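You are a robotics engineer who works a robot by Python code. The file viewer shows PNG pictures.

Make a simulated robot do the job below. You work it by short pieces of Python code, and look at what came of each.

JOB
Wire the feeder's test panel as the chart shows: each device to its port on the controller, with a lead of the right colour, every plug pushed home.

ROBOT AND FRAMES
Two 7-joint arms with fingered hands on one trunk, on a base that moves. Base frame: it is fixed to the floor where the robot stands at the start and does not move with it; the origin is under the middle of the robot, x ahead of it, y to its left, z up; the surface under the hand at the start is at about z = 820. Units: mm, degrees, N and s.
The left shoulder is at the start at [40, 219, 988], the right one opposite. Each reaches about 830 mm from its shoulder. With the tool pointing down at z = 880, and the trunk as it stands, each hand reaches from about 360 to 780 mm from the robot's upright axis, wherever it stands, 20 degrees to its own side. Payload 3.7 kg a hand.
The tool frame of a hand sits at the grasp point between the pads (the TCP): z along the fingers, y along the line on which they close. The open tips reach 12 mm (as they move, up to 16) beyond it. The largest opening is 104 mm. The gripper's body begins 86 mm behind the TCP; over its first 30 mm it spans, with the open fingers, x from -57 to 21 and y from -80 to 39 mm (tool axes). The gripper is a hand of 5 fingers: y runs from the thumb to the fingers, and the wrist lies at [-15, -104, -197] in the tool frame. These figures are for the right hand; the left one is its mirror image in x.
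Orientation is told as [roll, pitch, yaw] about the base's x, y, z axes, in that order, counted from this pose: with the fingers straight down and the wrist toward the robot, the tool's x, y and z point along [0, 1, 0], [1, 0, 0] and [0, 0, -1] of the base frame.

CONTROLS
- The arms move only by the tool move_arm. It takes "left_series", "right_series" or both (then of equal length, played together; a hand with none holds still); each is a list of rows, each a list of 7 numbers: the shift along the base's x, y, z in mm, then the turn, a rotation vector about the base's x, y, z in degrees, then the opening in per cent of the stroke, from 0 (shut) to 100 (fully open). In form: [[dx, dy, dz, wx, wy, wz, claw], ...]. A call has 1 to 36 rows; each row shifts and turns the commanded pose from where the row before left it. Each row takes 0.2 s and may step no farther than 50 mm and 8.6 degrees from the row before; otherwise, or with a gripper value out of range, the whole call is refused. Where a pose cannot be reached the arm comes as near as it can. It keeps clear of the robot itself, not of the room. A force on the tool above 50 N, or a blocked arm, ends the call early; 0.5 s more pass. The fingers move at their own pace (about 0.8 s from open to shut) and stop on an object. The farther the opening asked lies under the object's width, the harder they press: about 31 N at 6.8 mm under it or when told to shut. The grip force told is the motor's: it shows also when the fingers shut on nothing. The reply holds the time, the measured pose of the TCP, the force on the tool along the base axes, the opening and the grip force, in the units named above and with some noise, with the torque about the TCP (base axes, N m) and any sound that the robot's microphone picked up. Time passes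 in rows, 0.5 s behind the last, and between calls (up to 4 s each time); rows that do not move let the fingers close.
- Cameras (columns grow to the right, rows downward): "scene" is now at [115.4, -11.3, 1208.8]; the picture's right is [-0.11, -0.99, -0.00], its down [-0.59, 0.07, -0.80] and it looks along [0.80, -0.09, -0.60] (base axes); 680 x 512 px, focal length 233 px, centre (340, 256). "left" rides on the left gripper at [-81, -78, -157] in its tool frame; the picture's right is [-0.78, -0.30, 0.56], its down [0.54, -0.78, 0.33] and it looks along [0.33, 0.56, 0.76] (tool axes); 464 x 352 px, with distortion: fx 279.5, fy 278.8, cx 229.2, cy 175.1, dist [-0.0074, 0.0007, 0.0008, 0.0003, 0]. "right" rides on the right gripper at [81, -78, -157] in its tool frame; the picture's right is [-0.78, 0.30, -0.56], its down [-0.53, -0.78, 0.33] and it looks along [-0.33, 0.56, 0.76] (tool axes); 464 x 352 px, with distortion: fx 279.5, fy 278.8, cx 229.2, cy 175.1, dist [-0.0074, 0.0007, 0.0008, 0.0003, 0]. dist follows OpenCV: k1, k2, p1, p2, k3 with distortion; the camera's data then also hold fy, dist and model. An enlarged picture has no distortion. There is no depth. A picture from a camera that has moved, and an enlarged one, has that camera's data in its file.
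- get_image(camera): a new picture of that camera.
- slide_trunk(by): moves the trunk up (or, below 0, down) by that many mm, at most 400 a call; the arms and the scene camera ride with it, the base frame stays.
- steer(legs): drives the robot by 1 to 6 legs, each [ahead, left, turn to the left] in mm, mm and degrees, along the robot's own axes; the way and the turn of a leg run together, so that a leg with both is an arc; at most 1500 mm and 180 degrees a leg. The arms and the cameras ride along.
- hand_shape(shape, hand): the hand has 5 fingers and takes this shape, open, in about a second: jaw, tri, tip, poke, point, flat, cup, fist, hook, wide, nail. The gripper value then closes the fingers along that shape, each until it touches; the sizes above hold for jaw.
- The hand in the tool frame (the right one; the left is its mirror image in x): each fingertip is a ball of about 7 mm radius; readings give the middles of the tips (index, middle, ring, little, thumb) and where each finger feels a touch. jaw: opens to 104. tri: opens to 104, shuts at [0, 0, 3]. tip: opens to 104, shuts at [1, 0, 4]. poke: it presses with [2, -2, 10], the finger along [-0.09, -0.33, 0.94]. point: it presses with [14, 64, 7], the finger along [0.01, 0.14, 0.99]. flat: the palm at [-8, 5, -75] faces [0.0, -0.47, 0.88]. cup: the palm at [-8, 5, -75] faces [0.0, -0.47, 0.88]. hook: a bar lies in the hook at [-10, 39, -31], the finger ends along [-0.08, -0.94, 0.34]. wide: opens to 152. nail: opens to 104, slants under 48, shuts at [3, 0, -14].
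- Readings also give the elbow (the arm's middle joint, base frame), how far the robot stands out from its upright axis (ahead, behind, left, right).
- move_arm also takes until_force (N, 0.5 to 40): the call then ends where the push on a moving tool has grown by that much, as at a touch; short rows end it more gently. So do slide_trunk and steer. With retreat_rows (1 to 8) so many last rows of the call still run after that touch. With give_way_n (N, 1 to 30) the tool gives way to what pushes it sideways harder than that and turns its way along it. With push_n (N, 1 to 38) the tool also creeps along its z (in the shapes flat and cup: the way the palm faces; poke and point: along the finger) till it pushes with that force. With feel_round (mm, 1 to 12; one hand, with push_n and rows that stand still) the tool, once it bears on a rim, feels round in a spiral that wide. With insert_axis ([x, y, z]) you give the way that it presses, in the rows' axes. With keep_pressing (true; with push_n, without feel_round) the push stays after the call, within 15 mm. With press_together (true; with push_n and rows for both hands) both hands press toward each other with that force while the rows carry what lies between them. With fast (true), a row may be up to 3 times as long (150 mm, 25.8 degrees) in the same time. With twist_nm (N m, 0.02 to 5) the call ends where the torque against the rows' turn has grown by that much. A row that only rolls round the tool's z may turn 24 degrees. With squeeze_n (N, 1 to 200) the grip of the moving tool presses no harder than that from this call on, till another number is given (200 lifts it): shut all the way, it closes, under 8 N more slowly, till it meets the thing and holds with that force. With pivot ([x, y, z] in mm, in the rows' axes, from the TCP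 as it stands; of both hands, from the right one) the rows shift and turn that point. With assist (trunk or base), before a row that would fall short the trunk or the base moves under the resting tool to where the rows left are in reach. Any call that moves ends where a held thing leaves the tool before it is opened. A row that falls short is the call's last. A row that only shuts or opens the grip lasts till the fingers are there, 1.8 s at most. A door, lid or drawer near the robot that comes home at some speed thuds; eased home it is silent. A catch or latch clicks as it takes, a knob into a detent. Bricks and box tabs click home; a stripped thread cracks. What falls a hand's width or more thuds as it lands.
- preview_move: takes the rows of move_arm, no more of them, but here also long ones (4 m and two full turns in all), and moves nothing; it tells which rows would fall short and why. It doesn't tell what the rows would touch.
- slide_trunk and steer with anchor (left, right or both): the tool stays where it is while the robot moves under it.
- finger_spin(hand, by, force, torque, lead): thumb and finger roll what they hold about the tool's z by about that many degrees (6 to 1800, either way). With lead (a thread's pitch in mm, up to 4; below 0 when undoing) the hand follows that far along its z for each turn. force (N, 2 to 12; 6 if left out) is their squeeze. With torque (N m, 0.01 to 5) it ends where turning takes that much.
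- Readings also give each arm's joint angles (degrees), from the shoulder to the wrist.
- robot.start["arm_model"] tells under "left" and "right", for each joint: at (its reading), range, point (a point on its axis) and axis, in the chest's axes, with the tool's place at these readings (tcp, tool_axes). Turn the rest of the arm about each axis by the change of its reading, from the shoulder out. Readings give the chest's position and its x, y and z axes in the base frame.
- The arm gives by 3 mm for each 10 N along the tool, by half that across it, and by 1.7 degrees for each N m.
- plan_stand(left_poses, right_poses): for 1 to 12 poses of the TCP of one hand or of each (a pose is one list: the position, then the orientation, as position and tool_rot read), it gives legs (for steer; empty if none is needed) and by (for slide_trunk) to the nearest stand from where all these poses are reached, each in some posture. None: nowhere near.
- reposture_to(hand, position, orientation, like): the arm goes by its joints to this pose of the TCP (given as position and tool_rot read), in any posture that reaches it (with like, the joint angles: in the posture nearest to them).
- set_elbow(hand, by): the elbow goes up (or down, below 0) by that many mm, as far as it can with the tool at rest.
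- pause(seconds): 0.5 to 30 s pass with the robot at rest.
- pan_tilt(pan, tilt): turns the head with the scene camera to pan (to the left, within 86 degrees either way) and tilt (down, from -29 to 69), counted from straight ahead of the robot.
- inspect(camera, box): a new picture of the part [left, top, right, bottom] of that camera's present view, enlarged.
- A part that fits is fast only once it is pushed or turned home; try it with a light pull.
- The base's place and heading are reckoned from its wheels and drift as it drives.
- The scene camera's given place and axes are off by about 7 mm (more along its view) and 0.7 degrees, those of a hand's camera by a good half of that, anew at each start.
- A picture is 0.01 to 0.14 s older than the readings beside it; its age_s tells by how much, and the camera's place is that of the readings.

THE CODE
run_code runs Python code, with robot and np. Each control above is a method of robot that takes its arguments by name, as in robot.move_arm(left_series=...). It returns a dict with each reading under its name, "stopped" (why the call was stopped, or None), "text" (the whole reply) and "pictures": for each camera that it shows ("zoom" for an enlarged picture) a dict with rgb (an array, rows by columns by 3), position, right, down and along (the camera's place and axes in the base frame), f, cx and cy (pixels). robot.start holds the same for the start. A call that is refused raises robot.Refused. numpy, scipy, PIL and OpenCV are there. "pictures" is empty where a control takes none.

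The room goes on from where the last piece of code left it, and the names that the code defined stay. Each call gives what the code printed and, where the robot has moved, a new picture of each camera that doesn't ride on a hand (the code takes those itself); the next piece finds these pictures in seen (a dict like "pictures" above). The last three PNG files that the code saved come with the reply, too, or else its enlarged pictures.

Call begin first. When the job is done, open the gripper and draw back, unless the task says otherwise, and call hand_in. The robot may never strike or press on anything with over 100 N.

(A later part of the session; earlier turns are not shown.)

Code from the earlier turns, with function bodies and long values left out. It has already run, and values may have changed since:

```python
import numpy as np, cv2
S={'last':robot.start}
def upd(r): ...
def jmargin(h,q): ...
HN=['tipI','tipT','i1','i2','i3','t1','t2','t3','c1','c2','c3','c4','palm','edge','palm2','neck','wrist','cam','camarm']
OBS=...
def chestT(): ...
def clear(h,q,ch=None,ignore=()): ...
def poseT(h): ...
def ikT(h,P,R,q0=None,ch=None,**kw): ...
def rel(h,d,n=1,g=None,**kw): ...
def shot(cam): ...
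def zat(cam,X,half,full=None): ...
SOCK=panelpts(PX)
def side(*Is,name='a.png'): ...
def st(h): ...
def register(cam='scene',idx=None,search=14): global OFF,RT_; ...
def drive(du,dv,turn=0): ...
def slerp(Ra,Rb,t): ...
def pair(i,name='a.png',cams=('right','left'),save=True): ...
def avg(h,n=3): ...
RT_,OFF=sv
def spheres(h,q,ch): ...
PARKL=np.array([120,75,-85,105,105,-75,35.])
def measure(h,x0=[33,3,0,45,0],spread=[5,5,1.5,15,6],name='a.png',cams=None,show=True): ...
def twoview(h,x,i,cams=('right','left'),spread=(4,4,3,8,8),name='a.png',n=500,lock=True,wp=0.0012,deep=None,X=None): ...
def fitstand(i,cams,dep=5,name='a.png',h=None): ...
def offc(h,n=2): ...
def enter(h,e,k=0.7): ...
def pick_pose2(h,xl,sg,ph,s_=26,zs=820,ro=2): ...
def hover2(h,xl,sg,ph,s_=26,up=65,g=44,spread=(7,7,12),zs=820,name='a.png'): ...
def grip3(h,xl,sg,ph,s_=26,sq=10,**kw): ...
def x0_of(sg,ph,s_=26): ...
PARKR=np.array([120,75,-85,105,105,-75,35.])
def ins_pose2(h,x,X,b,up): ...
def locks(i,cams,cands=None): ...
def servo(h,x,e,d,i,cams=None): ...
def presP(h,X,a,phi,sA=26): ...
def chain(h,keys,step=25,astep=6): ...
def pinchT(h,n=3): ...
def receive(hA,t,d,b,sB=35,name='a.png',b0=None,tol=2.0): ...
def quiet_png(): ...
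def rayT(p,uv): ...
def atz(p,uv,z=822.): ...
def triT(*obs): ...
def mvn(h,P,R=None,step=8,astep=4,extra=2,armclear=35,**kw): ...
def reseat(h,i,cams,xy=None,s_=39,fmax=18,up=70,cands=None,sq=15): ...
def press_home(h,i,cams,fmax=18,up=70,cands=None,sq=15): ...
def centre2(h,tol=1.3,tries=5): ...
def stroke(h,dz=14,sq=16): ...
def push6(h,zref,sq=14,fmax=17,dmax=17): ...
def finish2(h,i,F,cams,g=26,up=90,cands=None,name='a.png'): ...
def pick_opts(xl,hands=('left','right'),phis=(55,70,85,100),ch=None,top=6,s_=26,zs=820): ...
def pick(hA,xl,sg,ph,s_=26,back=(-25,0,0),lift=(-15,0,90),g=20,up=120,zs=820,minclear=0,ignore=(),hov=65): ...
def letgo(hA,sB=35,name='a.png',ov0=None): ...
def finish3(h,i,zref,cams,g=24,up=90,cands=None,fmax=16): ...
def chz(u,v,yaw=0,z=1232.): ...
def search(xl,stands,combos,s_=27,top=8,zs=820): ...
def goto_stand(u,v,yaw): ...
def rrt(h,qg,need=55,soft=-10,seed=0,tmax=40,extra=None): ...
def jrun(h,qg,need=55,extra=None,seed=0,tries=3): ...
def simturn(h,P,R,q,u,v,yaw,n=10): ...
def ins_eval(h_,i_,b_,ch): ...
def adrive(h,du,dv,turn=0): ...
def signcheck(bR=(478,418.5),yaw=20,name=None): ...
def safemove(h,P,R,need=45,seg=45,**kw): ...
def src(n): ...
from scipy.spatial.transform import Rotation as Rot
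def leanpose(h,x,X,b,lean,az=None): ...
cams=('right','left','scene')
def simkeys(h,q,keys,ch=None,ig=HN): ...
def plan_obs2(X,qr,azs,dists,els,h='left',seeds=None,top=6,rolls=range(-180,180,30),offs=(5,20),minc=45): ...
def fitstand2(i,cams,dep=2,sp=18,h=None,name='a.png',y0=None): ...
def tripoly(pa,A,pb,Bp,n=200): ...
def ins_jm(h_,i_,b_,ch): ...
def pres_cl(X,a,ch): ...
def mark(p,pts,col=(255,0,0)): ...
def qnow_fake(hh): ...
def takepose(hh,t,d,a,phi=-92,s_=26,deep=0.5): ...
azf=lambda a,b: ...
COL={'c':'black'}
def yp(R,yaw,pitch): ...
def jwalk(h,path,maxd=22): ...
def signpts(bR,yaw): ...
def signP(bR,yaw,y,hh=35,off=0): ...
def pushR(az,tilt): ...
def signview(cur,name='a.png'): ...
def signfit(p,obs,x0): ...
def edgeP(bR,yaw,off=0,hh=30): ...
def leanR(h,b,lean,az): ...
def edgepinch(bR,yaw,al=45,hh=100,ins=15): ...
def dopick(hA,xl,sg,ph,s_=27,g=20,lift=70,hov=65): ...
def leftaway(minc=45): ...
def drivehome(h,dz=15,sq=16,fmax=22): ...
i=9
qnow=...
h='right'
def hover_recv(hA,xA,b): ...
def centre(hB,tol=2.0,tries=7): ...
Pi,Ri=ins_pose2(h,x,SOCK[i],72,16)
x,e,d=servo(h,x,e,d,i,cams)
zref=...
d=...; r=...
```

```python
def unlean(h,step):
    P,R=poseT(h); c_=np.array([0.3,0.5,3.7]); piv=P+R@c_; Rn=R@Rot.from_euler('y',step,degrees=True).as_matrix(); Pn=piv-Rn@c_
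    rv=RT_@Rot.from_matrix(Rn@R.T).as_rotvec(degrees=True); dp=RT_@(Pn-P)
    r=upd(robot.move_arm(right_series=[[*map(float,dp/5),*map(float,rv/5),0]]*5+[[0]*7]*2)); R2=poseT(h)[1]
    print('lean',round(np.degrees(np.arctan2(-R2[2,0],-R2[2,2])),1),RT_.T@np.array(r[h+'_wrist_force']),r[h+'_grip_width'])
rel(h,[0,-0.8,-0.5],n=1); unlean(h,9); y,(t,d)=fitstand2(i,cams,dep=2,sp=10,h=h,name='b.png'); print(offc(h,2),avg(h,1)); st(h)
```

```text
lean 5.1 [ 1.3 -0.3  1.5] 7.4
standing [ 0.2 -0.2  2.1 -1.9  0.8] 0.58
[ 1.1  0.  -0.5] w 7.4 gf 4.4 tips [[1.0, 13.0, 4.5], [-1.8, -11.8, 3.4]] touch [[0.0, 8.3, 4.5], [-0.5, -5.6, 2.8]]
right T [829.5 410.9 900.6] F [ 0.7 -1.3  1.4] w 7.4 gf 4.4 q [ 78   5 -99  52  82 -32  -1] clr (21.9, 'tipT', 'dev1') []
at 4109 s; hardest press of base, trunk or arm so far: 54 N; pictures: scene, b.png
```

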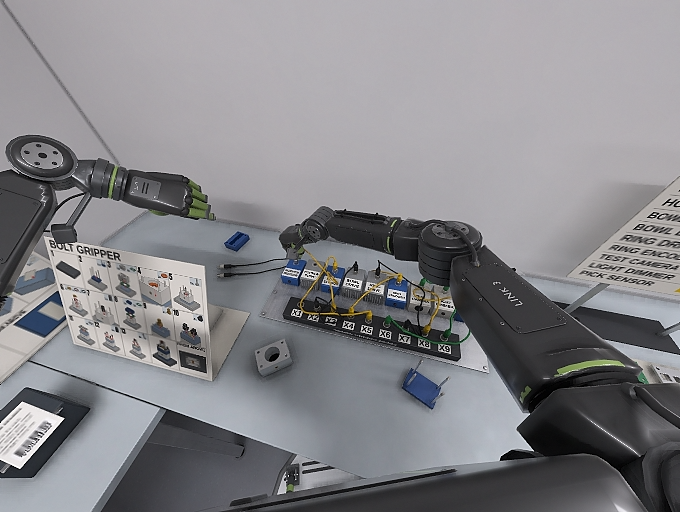

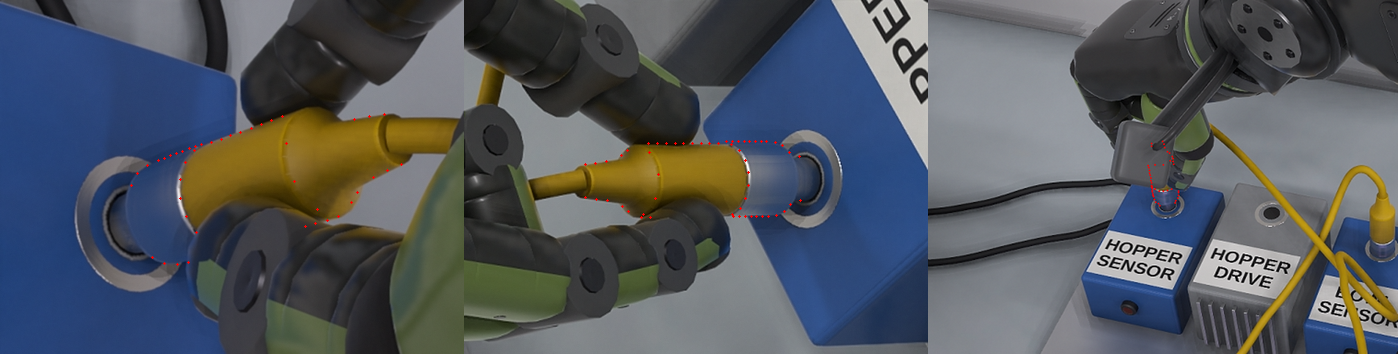

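```python
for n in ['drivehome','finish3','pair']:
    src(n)
print(h,i,zref,cams)
print(st())
```

```text
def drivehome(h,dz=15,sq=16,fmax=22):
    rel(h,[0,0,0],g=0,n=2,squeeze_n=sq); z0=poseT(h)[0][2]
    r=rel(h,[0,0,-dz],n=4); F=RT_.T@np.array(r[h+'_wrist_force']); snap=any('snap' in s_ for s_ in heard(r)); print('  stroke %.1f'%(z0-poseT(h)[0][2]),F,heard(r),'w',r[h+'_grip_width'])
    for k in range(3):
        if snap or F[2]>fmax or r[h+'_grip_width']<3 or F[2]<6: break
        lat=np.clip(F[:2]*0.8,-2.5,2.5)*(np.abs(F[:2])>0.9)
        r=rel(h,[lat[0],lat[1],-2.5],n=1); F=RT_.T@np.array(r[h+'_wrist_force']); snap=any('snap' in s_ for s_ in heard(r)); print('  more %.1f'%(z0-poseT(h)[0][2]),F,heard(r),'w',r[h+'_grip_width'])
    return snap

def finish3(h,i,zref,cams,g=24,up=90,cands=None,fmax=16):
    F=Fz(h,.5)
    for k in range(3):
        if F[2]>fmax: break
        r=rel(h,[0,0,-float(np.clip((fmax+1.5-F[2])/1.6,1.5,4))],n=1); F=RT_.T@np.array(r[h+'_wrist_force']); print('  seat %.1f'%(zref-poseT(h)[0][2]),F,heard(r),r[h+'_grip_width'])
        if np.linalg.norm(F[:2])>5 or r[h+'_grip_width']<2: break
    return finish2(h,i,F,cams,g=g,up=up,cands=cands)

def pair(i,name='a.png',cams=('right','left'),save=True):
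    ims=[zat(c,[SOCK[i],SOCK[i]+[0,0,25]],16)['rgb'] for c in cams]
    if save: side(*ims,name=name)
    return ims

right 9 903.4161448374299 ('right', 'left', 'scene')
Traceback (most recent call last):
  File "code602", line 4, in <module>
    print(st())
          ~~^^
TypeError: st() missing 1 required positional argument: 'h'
at 4109 s; hardest press of base, trunk or arm so far: 54 N; pictures: none, as the robot has not moved
```

```python
snap=drivehome(h); print(snap)
ims=pair(i,name='b.png',cams=cams)
```

```text
stroke 8.9 [-0.6 -2.3 10.6] ['heard: snap'] w 7.0
True
at 4111 s; hardest press of base, trunk or arm so far: 54 N; pictures: scene, b.png
```

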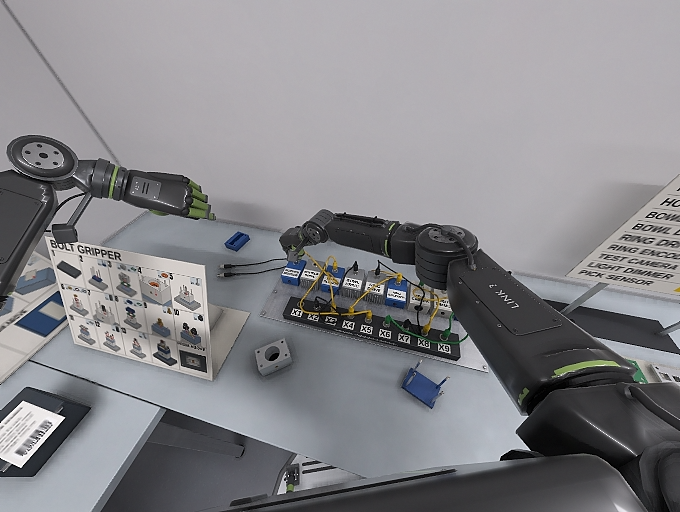

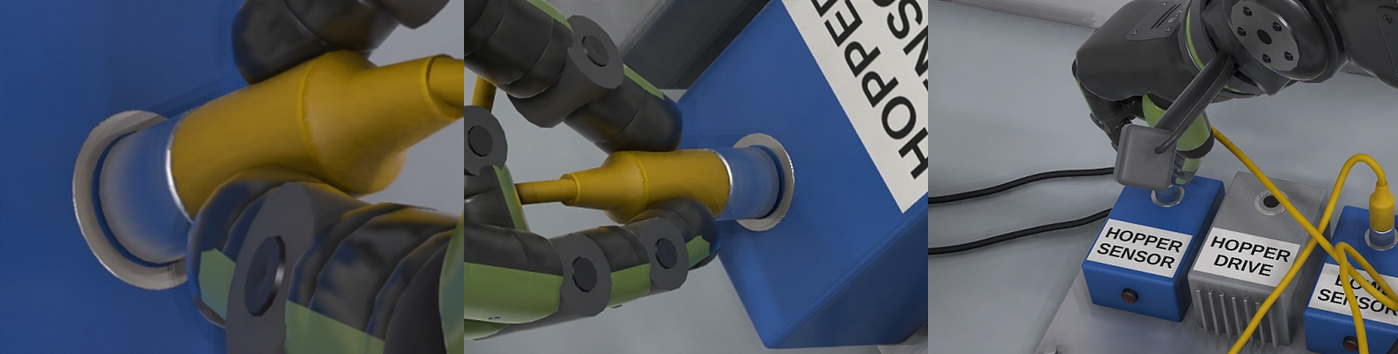

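```python
r_=finish3(h,i,zref,cams,cands=[10],fmax=14); print(r_)
```

```text
seat 12.2 [-0.2 -1.6 14.2] [] 7.0
  sounds [] [] []
  lock right on 10 0.45 [0.7 0.5 0.3]
  lock left on 10 0.44 [ 0.2 -3.   2.5]
  lock scene on 10 0.43 [0. 0. 0.]
standing [-0.2 -0.1  8.4 -2.2 -2.4] 0.91
[-0.2 -0.1  8.4 -2.2 -2.4]
at 4117 s; hardest press of base, trunk or arm so far: 54 N; pictures: scene, a.png, b.png
```

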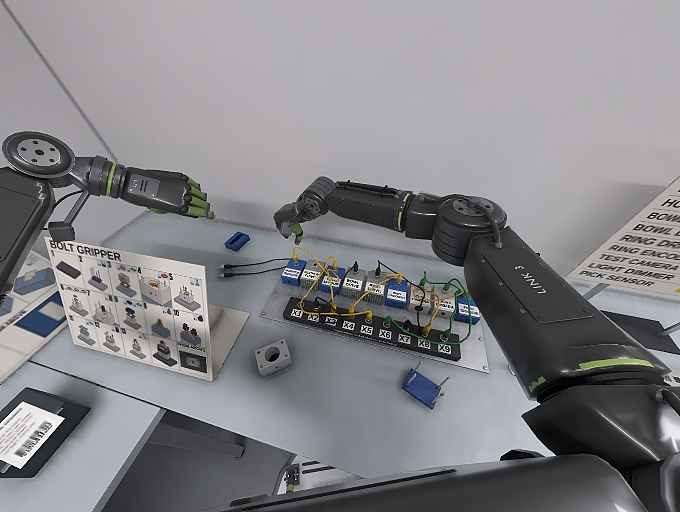

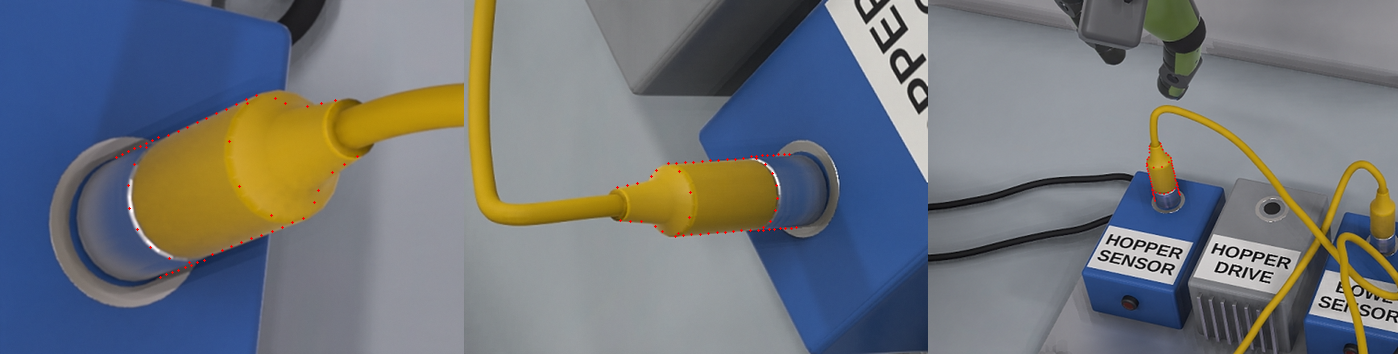

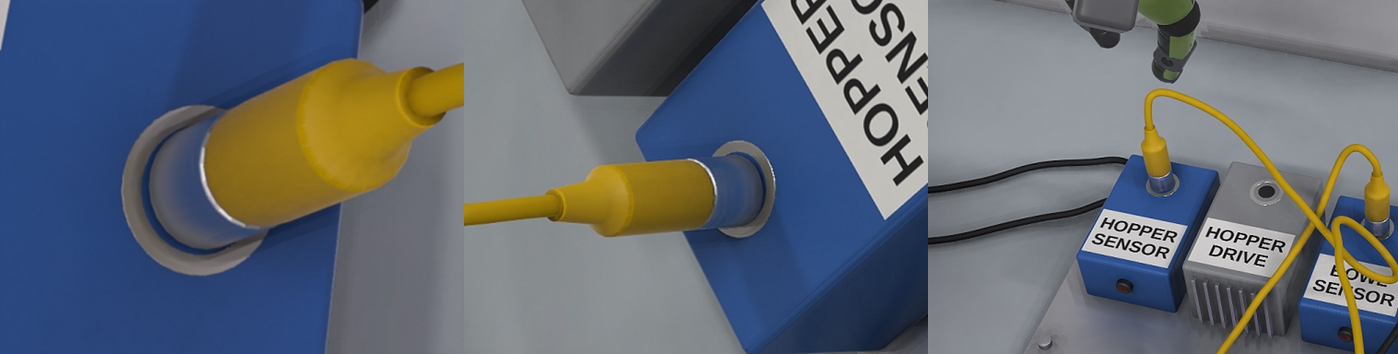

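```python
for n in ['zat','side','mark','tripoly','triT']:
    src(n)
a=zat('scene',[SOCK[0]+[-30,60,0],SOCK[4],SOCK[9]+[30,40,60],SOCK[12]+[0,0,60]],20)
b=zat('left',[SOCK[0]+[-30,60,0],SOCK[4],SOCK[9]+[30,40,60],SOCK[12]+[0,0,60]],20)
from PIL import Image
Image.fromarray(a['rgb']).save('a.png'); Image.fromarray(b['rgb']).save('b.png')
```

```text
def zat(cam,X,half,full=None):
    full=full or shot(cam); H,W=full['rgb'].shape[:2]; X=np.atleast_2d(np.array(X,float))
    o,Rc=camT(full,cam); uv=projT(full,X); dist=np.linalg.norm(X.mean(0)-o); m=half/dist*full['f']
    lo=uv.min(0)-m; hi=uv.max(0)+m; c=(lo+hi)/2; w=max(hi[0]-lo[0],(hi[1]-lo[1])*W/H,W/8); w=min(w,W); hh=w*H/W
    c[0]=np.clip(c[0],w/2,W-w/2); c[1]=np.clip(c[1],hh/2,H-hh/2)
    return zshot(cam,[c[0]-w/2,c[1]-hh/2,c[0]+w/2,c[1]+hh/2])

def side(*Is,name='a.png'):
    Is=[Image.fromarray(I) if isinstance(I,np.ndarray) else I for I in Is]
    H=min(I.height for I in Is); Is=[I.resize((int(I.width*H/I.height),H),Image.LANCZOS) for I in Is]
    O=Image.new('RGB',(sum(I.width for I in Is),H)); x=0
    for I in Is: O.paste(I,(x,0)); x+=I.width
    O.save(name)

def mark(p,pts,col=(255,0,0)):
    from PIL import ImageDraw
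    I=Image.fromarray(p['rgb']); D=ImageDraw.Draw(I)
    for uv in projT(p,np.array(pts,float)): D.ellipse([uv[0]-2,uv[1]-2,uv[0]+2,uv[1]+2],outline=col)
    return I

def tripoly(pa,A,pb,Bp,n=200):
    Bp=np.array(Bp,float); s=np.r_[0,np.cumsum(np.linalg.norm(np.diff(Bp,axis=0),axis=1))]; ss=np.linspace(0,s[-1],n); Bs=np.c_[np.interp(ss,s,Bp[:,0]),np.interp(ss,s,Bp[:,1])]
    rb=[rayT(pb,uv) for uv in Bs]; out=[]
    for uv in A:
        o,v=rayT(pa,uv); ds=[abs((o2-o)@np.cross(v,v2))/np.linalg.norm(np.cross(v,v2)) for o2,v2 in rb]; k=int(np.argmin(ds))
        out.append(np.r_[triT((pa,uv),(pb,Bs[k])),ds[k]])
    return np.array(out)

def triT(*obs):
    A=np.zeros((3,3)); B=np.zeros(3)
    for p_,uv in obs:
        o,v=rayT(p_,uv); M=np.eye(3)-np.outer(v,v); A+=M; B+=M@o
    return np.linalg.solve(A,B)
at 4117 s; hardest press of base, trunk or arm so far: 54 N; pictures: a.png, b.png
```

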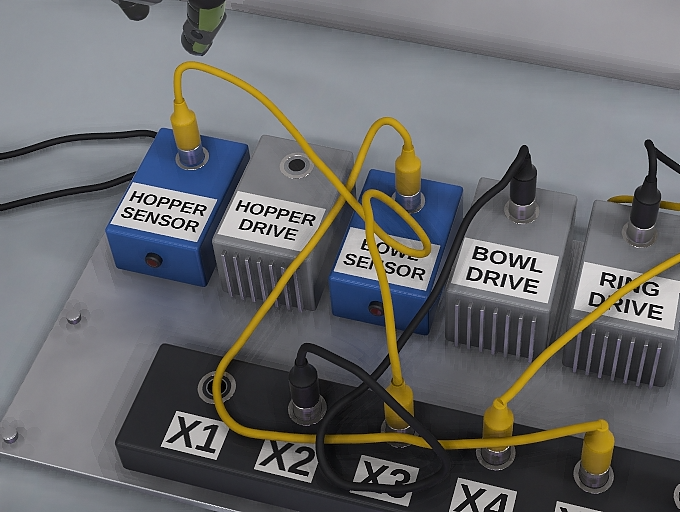

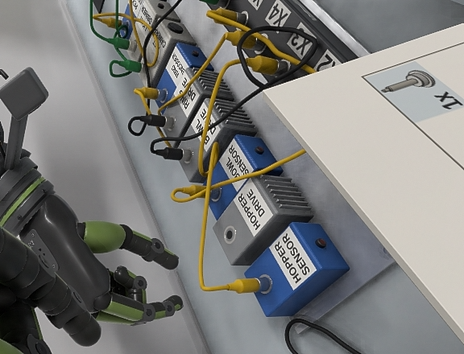

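```python
import time
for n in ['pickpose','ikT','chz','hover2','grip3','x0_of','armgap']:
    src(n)
print(chestT()[0], np.round(qnow('right')), np.round(qnow('left')))
print(S['last'].get('robot_extent'), [k for k in S['last'].keys()])
```

```text
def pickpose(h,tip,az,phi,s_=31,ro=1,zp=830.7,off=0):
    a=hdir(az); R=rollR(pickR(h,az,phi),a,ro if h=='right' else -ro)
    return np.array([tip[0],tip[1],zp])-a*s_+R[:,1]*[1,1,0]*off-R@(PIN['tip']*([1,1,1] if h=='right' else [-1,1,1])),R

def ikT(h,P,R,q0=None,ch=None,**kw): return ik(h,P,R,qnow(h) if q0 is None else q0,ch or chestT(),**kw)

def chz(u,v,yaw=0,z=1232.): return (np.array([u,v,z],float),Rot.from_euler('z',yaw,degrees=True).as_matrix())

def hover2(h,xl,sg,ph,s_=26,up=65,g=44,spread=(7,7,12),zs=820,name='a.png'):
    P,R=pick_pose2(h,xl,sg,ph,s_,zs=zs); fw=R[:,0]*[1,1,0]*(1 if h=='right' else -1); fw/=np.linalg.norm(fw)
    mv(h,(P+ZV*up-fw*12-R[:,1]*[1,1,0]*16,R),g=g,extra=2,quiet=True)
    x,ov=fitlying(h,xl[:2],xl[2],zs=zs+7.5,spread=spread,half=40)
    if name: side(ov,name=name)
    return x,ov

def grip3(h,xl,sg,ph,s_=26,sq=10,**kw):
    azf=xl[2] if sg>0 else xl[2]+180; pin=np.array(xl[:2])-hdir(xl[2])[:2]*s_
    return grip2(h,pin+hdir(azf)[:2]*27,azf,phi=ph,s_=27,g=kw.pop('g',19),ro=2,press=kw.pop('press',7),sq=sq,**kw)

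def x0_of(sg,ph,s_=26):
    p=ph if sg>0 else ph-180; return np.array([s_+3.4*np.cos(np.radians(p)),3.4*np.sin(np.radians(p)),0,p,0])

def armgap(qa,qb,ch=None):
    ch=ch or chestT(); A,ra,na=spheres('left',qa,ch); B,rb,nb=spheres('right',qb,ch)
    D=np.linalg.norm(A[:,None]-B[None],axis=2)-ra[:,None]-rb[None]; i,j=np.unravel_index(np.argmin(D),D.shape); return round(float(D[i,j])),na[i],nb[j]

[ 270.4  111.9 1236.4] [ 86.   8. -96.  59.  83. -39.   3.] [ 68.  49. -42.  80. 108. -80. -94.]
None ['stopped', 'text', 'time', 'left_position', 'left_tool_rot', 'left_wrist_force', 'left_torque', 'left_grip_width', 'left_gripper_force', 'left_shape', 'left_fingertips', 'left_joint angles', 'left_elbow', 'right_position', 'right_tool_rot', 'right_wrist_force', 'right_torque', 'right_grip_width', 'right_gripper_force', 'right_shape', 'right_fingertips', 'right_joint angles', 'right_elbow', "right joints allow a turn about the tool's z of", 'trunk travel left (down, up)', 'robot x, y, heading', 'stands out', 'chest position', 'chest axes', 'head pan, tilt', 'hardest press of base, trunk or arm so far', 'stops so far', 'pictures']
at 4117 s; hardest press of base, trunk or arm so far: 54 N; pictures: none, as the robot has not moved
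```

```python
xa=np.array([774.6,688.8,108.4]); xb=np.array([740,666.8,110.6])
t0=time.time(); res=[]
seeds=[np.array(s,float) for s in ([86,8,-96,59,83,-39,3],[60,10,-70,50,40,-60,0],[60,20,-70,60,0,-40,40],[90,0,-100,50,90,-60,90],[90,0,-100,50,90,-80,150],[70,0,-70,40,-30,60,0],[90,0,-100,50,90,-60,-90])]
for stand in [(270,112,22),(270,225,22),(260,225,35),(245,225,45),(245,225,60)]:
    ch=chz(*stand)
    for nm,xl in (('a',xa),('b',xb)):
        for sg in (1,-1):
            for ph in (60,75,90):
                P,R=pick_pose2('right',xl,sg,ph,27); best=None
                for s_ in seeds:
                    q,e=ikT('right',P,R,s_,ch)
                    if e<1:
                        c=clear('right',q,ch,ignore=HN); sc=min(jmargin('right',q),15)+min(c[0],80)/4
                        if best is None or sc>best[0]: best=(round(sc),np.round(q).astype(int).tolist(),round(jmargin('right',q)),c)
                if best: print(stand,nm,sg,ph,best)
    if time.time()-t0>100: break
print(time.time()-t0, S['last']['stands out'])
```

```text
(270, 225, 22) b 1 60 (14, [65, -20, -97, 25, 56, -28, 76], 3, (40.1, 'fore', 'sign'))
(260, 225, 35) a 1 60 (29, [67, -4, -94, 31, 50, -30, 86], 19, (54.6, 'fore', 'sign'))
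(260, 225, 35) b 1 60 (25, [67, 5, -96, 52, 38, -36, 101], 28, (40.5, 'fore', 'signleg'))
(260, 225, 35) b 1 75 (19, [70, -4, -100, 42, 47, -47, 88], 19, (14.1, 'fore', 'sign'))
(245, 225, 45) a 1 60 (29, [65, 15, -88, 49, 38, -36, 97], 38, (55.5, 'fore', 'signleg'))
(245, 225, 45) a 1 75 (22, [70, 5, -96, 38, 49, -46, 86], 28, (29.7, 'fore', 'sign'))
(245, 225, 45) b 1 60 (25, [60, 20, -82, 64, 29, -42, 100], 43, (40.5, 'fore', 'signleg'))
(245, 225, 45) b 1 75 (21, [52, 8, -56, 57, 17, -62, 74], 31, (24.8, 'fore', 'sign'))
(245, 225, 45) b 1 90 (13, [74, 1, -103, 42, 51, -60, 84], 24, (-9.4, 'fore', 'sign'))
(245, 225, 60) a 1 60 (29, [58, 39, -80, 71, 28, -43, 110], 62, (55.5, 'fore', 'signleg'))
(245, 225, 60) a 1 75 (28, [68, 33, -92, 65, 40, -54, 101], 55, (53.2, 'fore', 'sign'))
(245, 225, 60) a 1 90 (23, [74, 23, -100, 53, 49, -63, 90], 46, (31.6, 'fore', 'sign'))
(245, 225, 60) b 1 60 (25, [81, 39, -122, 82, 25, -38, 143], 25, (40.5, 'fore', 'signleg'))
(245, 225, 60) b 1 75 (24, [42, 29, -49, 77, 17, -69, 82], 46, (34.4, 'fore', 'sign'))
(245, 225, 60) b 1 90 (19, [50, 23, -55, 67, 17, -80, 76], 35, (15.0, 'fore', 'sign'))
14.070054531097412 [687.0, 284.0, 527.0, 314.0]
at 4117 s; hardest press of base, trunk or arm so far: 54 N; pictures: none, as the robot has not moved
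```

```python
print('plug9' in OBS, poseT('right')[0])
rel('right',[0,0,90],n=4); st('right')
leftaway(); jrun('left',PARKL,need=55)
jrun('right',PARKR,need=55)
```

```text
True [828.7 410.4 979.4]
right T [ 829.3  412.  1069.1] F [ 0.1 -0.1 -1. ] w 25.5 gf 0.0 q [ 95   9 -93  61  89 -47   2] clr (126.6, 'c3', 'wall') []
away (92.8, 15, 155, 0.6, 0.25)
left T [ 662.   648.6 1316. ] F [-0.1  0.7 -0.5] w 24.5 gf 0.1 q [ 105   42  -50   48   94 -101  -53] clr (223.3, 'tipT', 'sign') []
  path [[120, 75, -85, 105, 105, -75, 35]]
left T [ 568.   551.5 1262.5] F [-0.4 -0.  -0.6] w 24.4 gf 0.0 q [113  75 -76 106 104 -76  36] clr (169.2, 'tipI', 'sign') []
  path [[120, 75, -85, 105, 105, -75, 35]]
right T [ 789.7   11.9 1268.4] F [0.  0.  0.2] w 25.2 gf 0.1 q [119  74 -83 104 105 -77  36] clr (160.6, 'fore', 'chart') []
at 4129 s; hardest press of base, trunk or arm so far: 54 N; pictures: scene
```

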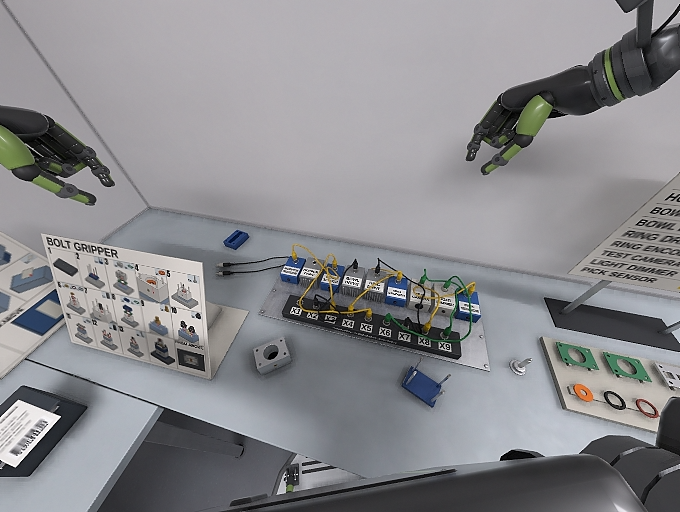

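```python
drive(-30,0); drive(0,0,23); c,C=chestT(); drive(243-c[0],215-c[1])
c,C=chestT(); print(c,np.degrees(np.arctan2(C[1,0],C[0,0])))
upd(robot.pan_tilt(pan=-15,tilt=42)); register(); print(chestT()[0]); st('left'); st('right')
```

```text
clear [(169.9, 'tipI', 'sign'), (160.6, 'fore', 'chart')]
None [] chest [ 238.8  108.8 1226.3]
clear [(173.5, 'tipI', 'sign'), (136.2, 'fore', 'chart')]
None [] chest [ 237.1  109.5 1226. ]
clear [(266.7, 'c3', 'mailer'), (142.3, 'fore', 'chart')]
None [] chest [ 243.1  216.9 1227.1]
[ 243.1  216.9 1227.1] 45.290899724074315
register n 2 shift [ 0.9 -0.4] rot -0.01 res 0.05
[ 242.7  214.8 1226.2]
left T [ 350.5  739.2 1263.6] F [0.5 0.7 0.9] w 24.4 gf 0.1 q [117  75 -81 104 105 -76  35] clr (267.1, 'c3', 'mailer') []
right T [ 763.7  329.3 1267.2] F [-0.5  0.8  1.1] w 25.2 gf 0.1 q [119  74 -83 104 105 -76  35] clr (170.3, 'edge', 'wall') []
at 4138 s; hardest press of base, trunk or arm so far: 54 N; pictures: scene, 6998_zoom.png, 6999_zoom.png
```

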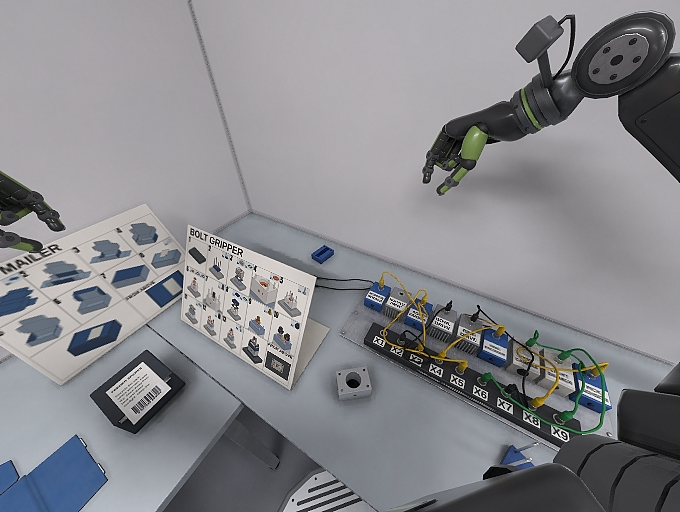

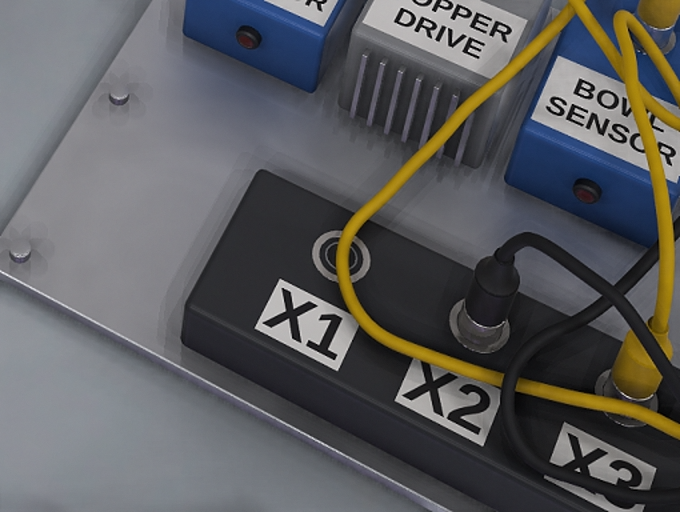

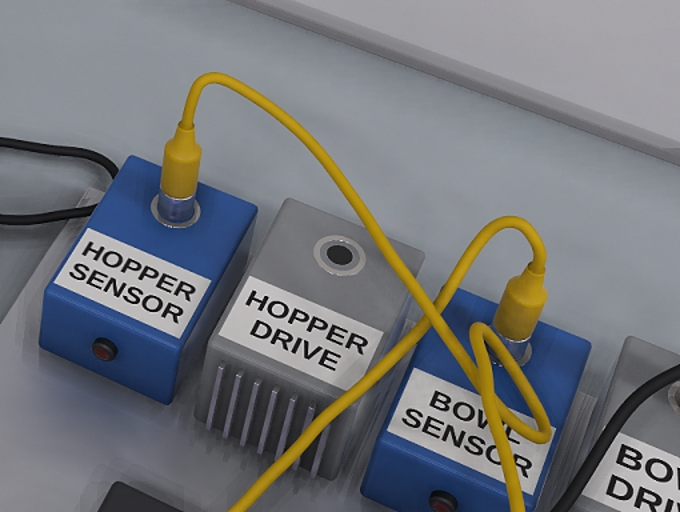

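```python
print(OBS['sign'],OBS['signleg'],OBS['signbase'])
def corners(b):
    c,hs=np.array(b[0],float),np.array(b[1],float); Rb=np.array(b[2]) if len(b)>2 else np.eye(3)
    return np.array([c+Rb@(hs*[a,b_,c_]) for a in(-1,1) for b_ in(-1,1) for c_ in(-1,1)])
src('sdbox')
p=zat('scene',[[450,485,820],[560,900,1080],[620,485,820],[560,480,1080]],30)
try:
    I=mark(p,np.r_[corners(OBS['sign']),corners(OBS['signleg'])]); I.save('a.png')
except Exception as e: print(e)
h='right'; ch=chestT()
for ph in (55,60,65,70):
    P,R=pick_pose2(h,xa,1,ph,27); q,e=ikT(h,P,R,np.array([65,15,-88,49,38,-36,97.]),ch)
    X,r,names=spheres(h,q,ch)
    print(ph,np.round(q),round(e,1),clear(h,q,ch,ignore=HN),clear(h,q,ch,ignore=('table',)))
```

```text
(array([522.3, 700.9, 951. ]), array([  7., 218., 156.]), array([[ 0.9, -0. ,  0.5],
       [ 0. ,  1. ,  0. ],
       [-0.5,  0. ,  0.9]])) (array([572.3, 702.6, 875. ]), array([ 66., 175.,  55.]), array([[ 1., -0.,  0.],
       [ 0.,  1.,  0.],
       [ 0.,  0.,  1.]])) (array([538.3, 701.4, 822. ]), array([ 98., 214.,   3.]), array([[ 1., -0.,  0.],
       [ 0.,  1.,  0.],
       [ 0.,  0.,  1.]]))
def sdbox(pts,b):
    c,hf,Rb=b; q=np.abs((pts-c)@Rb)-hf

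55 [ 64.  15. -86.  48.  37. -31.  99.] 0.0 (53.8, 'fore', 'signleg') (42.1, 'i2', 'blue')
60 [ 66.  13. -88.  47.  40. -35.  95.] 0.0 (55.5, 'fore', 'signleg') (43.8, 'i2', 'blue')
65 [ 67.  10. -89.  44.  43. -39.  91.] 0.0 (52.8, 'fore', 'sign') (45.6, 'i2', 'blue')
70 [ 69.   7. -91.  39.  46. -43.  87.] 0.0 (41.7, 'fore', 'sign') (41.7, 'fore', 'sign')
at 4138 s; hardest press of base, trunk or arm so far: 54 N; pictures: a.png
```

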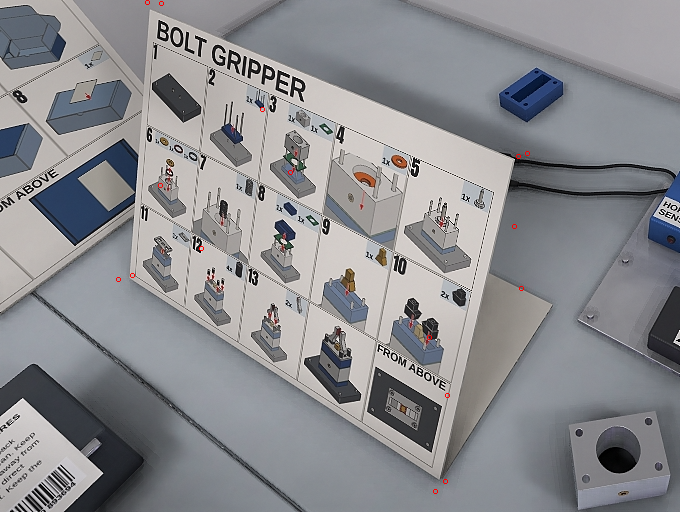

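```python
ph=58; P,R=pick_pose2(h,xa,1,ph,27); qP,e=ikT(h,P,R,np.array([65,15,-88,49,38,-36,97.]),ch)
for K in ([[0,0,70],[10,-30,160],[15,-90,280],[10,-160,420],[-20,-200,560]],[[0,0,70],[0,-60,160],[0,-140,280],[0,-200,420],[-40,-220,560]]):
    o=simkeys(h,qP,[(P,R)]+[(P+k,R) for k in K],ig=HN)
    for k,oo in zip(K,o): print(k,oo)
    print()
print(P,R)
```

```text
[0, 0, 70] ([71, 19, -86, 59, 42, -43, 97], np.float64(0.0), 39, (55.8, 'fore', 'sign'))
[10, -30, 160] ([78, 28, -84, 73, 48, -53, 95], np.float64(0.0), 45, (60.6, 'fore', 'sign'))
[15, -90, 280] ([89, 39, -79, 88, 59, -65, 90], np.float64(0.0), 50, (102.2, 'fore', 'sign'))
[10, -160, 420] ([102, 46, -72, 92, 73, -79, 83], np.float64(0.0), 36, (195.2, 'fore', 'wall'))
[-20, -200, 560] ([118, 41, -67, 81, 81, -95, 78], np.float64(0.0), 20, (201.4, 'fore', 'wall'))

[0, 0, 70] ([71, 19, -86, 59, 42, -43, 97], np.float64(0.0), 39, (55.8, 'fore', 'sign'))
[0, -60, 160] ([77, 34, -84, 83, 46, -55, 99], np.float64(0.0), 46, (58.8, 'fore', 'sign'))
[0, -140, 280] ([88, 48, -78, 100, 59, -67, 94], np.float64(0.0), 44, (99.2, 'fore', 'sign'))
[0, -200, 420] ([103, 53, -71, 100, 75, -81, 85], np.float64(0.0), 34, (194.5, 'fore', 'wall'))
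[-40, -220, 560] ([119, 44, -66, 87, 83, -97, 81], np.float64(0.0), 18, (201.6, 'fore', 'wall'))

[783.8 661.3 833. ] [[-0.3  0.9 -0.2]
 [ 0.8  0.3  0.5]
 [ 0.5 -0.  -0.8]]
at 4138 s; hardest press of base, trunk or arm so far: 54 N; pictures: none, as the robot has not moved
```

```python
qh,e=ikT(h,P+[15,-90,280],R,np.array([89,39,-79,88,59,-65,90.]),ch); print(np.round(qh),e)
path=rrt(h,qh,need=70); print([np.round(q) for q in path]); jwalk(h,path)
rel(h,[0,0,0],g=40)
mvn(h,P+[10,-30,160],R,step=20,armclear=48); st(h)
COL['c']='black'
p=shot(h); side(mark(p,[[xa[0],xa[1],827.5],[xb[0],xb[1],827.5]]),zat(h,[[xa[0],xa[1],827.5],[xb[0],xb[1],827.5]],60)['rgb'],name='a.png')
```

```text
[ 89.  39. -79.  88.  59. -65.  90.] 0.05759209714144979
[array([ 89.,  39., -79.,  88.,  59., -65.,  90.])]
right T [ 798.   571.  1112.9] F [ 0.5 -0.1  0.9] w 25.2 gf 0.0 q [ 90  40 -79  88  59 -65  91] clr (151.3, 'i2', 'wall') []
right T [795.  633.7 991.2] F [ 1.  -0.9  0.1] w 39.8 gf 0.1 q [ 78  28 -84  74  48 -52  95] clr (90.2, 'fore', 'sign') []
at 4144 s; hardest press of base, trunk or arm so far: 54 N; pictures: scene, a.png
```

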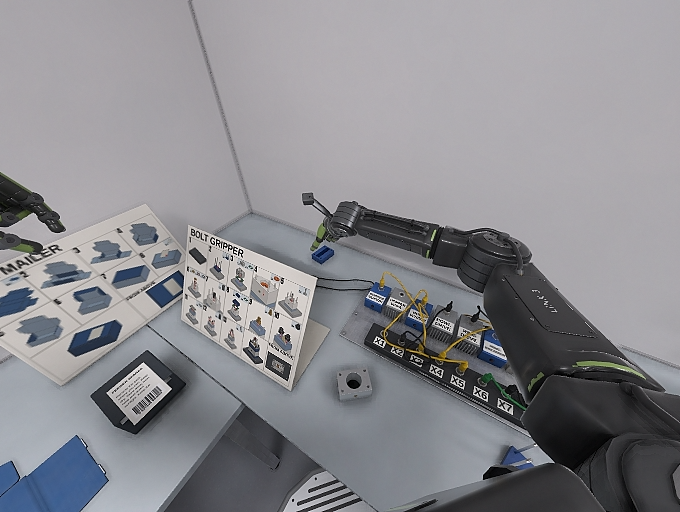

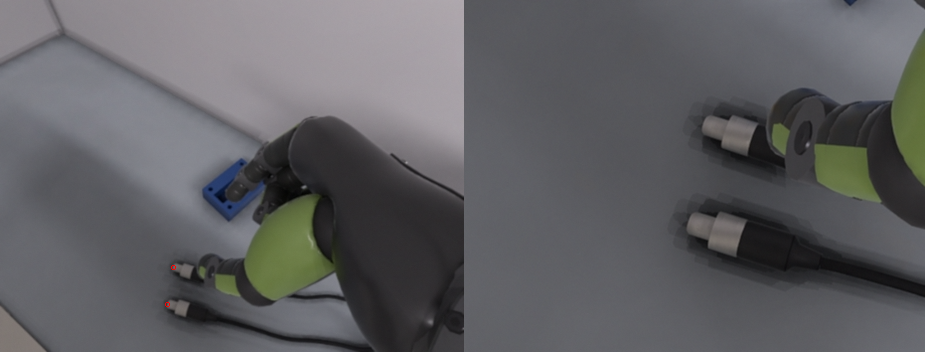

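```python
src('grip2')
xl,ov=hover2(h,xa,1,ph,s_=27,name='a.png',up=70,g=40); st(h); print(clear(h,qnow(h),ignore=HN))
```

```text
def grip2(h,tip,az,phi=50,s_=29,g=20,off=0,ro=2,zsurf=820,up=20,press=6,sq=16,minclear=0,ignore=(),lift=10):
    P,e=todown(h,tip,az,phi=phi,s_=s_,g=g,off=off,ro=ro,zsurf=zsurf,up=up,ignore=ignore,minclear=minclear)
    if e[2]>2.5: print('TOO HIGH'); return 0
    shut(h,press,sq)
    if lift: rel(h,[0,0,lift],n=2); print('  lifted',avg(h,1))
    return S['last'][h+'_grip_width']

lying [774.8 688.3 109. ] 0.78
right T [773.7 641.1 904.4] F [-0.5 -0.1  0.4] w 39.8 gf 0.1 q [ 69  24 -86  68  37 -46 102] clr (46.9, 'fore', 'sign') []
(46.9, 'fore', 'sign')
at 4145 s; hardest press of base, trunk or arm so far: 54 N; pictures: scene, a.png
```

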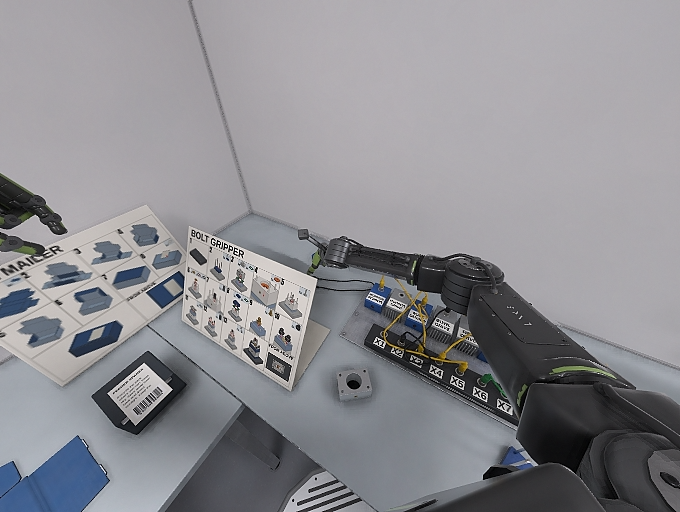

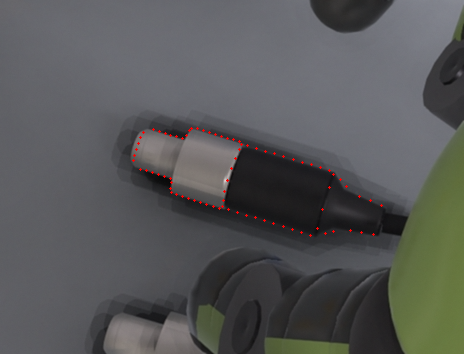

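```python
P,R=pick_pose2(h,xl,1,ph,27); q,e=ikT(h,P,R); X,r,names=spheres(h,q,chestT())
for X_,r_,n_ in zip(X,r,names):
    if n_ not in HN and X_[2]-r_<1050: print(n_,np.round(X_),r_,round(X_[2]-r_))
print(np.round(q))
```

```text
fore [ 667.  250. 1098.] 66.0 1032
fore [ 683.  291. 1080.] 60.0 1020
fore [ 699.  332. 1062.] 54.0 1008
fore [ 699.  332. 1062.] 52.0 1010
fore [ 705.  369. 1049.] 52.0 997
fore [ 711.  407. 1035.] 52.0 983
fore [ 717.  444. 1022.] 52.0 970
fore [ 723.  481. 1009.] 52.0 957
fore [729. 518. 996.] 52.0 944
upper [ 667.  250. 1098.] 62.0 1036
[ 64.  14. -87.  48.  39. -33.  97.]
at 4145 s; hardest press of base, trunk or arm so far: 54 N; pictures: none, as the robot has not moved
```

```python
w=grip3(h,xl,1,ph,s_=27,sq=14,g=20); print(w); st(h)
if w>4:
    rel(h,[0,0,50],n=4); print(avg(h,1),offc(h,3))
    xA,ov2=measure(h,x0=x0_of(1,ph,27),cams=[h],name=None); side(*ov2,shot(h)['rgb'],name='a.png'); st(h)
```

```text
down err [1.1 1.1 0.1] [[-5.4, 17.1, 10.9], None, None, None, None] True F [-0.2 -0.2  0. ]
  shut w 9.9 9.4 F [ 2.4 -0.2  6.6] z 832.6 [[-0.9, 8.0, 4.8], None, None, None, [-0.6, -7.3, 4.0]]
  lifted w 11.1 gf 6.3 tips [[0.7, 12.0, 3.6], [-0.2, -11.5, 3.0]] touch [[0.4, 8.2, 4.1], [-0.8, -7.4, 4.4]]
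11.1
right T [785.4 662.  837.5] F [-0.7  0.   0.3] w 11.1 gf 6.3 q [ 65  15 -86  49  38 -34  96] clr (8.8, 'tipI', 'table') []
w 11.1 gf 6.5 tips [[0.7, 12.0, 3.6], [-0.2, -11.5, 3.0]] touch [[0.1, 8.1, 4.9], [0.2, -7.4, 5.1]] [-1.5  0.   2.8]
inhand [29.8  4.2  1.2 64.5 -2.9] 0.47 w 7.4 gf 6.3
right T [784.6 661.3 886.9] F [-0.5  0.8 -0.7] w 7.4 gf 6.3 q [ 68  19 -84  58  40 -41  96] clr (56.5, 'fore', 'sign') []
at 4159 s; hardest press of base, trunk or arm so far: 54 N; pictures: scene, a.png
```

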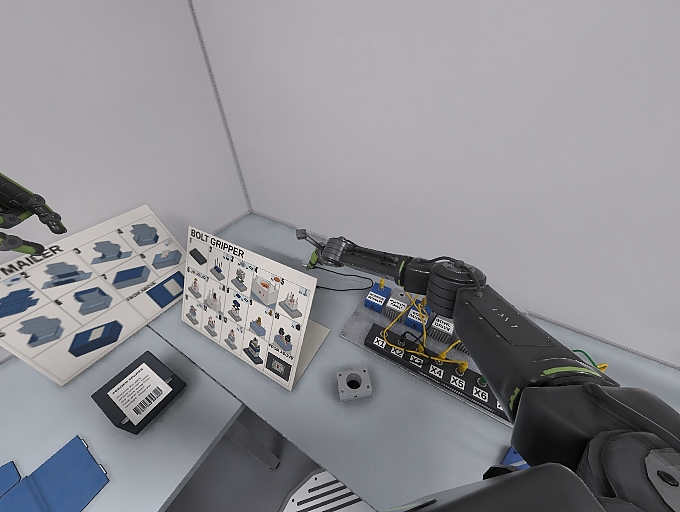

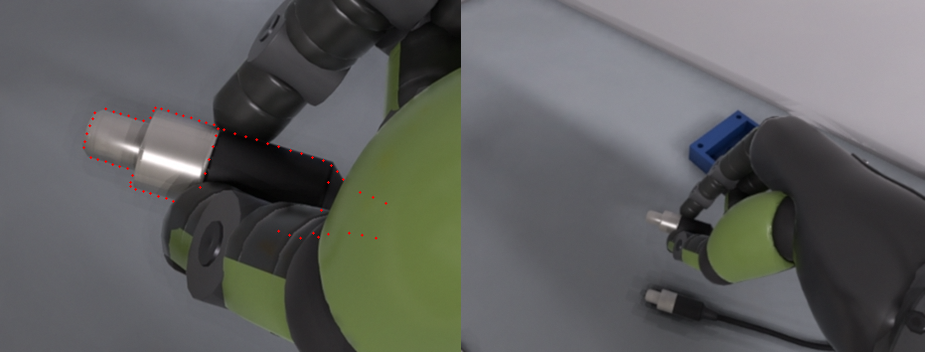

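```python
print(avg(h,1),offc(h,3))
Pc,Rc=poseT(h)
for k in ([795,631,993],[797,590,1113],[797,570,1200]):
    mvn(h,k,Rc,step=14,armclear=48,extra=0); st(h)
    if S['last'][h+'_grip_width']<3: break
print(offc(h,3))
side(zat('scene',[[790,560,1200],[790,560,820],[830,400,820]],60)['rgb'],name='a.png')
```

```text
w 7.4 gf 6.5 tips [[-0.2, 11.9, 5.1], [1.4, -11.8, 3.7]] touch [[-0.4, 7.2, 5.9], [-0.3, -5.3, 4.3]] [-1.  0.  4.]
STOPPED stopped in row 2 (right hand): the held thing left the tool; the commanded pose is now the measured one
right T [784.3 661.7 886.5] F [1.  0.8 0.9] w 0.0 gf 13.7 q [ 68  18 -84  58  40 -41  96] clr (56.2, 'fore', 'sign') []
None
at 4168 s; hardest press of base, trunk or arm so far: 54 N; pictures: scene, a.png
```

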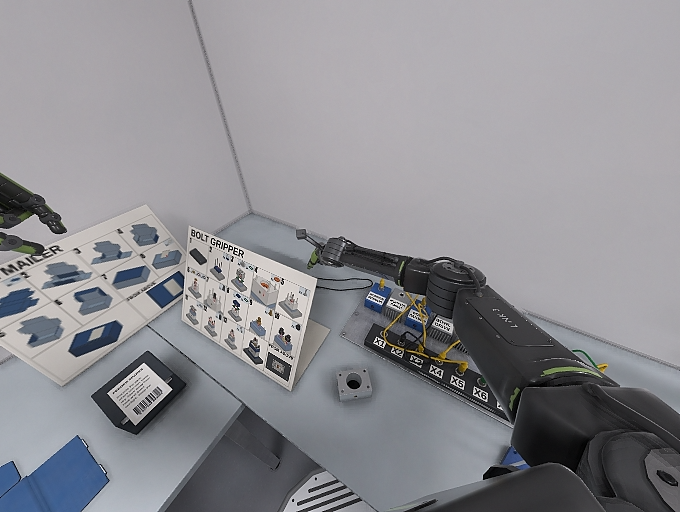

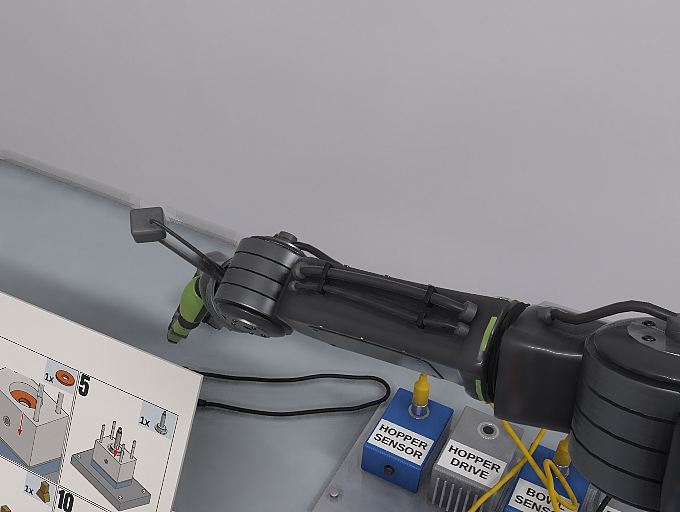

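```python
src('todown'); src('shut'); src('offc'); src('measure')
rel(h,[0,0,0],g=40,n=2)
xl,ov=hover2(h,xl,1,ph,s_=27,name=None,up=70,g=40,spread=(15,15,25)); side(ov,shot(h)['rgb'],name='a.png')
```

```text
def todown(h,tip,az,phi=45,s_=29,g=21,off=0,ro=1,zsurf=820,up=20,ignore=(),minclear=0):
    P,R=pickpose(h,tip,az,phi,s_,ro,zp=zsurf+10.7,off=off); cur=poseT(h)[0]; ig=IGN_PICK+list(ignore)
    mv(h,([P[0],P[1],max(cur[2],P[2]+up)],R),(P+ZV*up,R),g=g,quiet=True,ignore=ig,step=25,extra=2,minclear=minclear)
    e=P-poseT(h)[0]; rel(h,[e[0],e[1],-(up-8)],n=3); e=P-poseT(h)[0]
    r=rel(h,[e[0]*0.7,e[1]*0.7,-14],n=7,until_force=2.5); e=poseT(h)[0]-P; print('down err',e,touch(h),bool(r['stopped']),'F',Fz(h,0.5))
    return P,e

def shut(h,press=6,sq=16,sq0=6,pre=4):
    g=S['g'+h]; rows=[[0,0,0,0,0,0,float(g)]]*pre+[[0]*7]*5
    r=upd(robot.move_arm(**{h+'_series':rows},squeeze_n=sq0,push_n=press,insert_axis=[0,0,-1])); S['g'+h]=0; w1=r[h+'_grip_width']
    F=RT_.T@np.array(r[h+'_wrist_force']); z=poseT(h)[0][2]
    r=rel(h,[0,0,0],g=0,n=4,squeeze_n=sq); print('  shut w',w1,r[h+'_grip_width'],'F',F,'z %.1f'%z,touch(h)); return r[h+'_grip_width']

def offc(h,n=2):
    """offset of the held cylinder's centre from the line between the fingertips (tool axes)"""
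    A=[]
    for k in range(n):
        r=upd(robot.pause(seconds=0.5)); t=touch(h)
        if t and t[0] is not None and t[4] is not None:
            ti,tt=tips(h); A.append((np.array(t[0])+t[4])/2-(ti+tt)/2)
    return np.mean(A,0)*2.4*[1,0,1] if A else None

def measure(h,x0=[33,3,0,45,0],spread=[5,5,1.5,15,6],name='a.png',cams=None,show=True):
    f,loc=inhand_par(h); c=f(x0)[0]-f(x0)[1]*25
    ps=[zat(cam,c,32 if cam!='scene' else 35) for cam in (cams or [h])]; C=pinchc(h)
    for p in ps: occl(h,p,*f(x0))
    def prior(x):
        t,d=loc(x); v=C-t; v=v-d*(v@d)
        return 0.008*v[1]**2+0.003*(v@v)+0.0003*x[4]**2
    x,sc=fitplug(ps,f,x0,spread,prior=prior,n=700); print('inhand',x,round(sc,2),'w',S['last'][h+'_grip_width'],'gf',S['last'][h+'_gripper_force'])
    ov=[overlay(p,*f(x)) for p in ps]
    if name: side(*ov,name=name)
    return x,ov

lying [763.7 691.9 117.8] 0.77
at 4172 s; hardest press of base, trunk or arm so far: 54 N; pictures: scene, a.png
```

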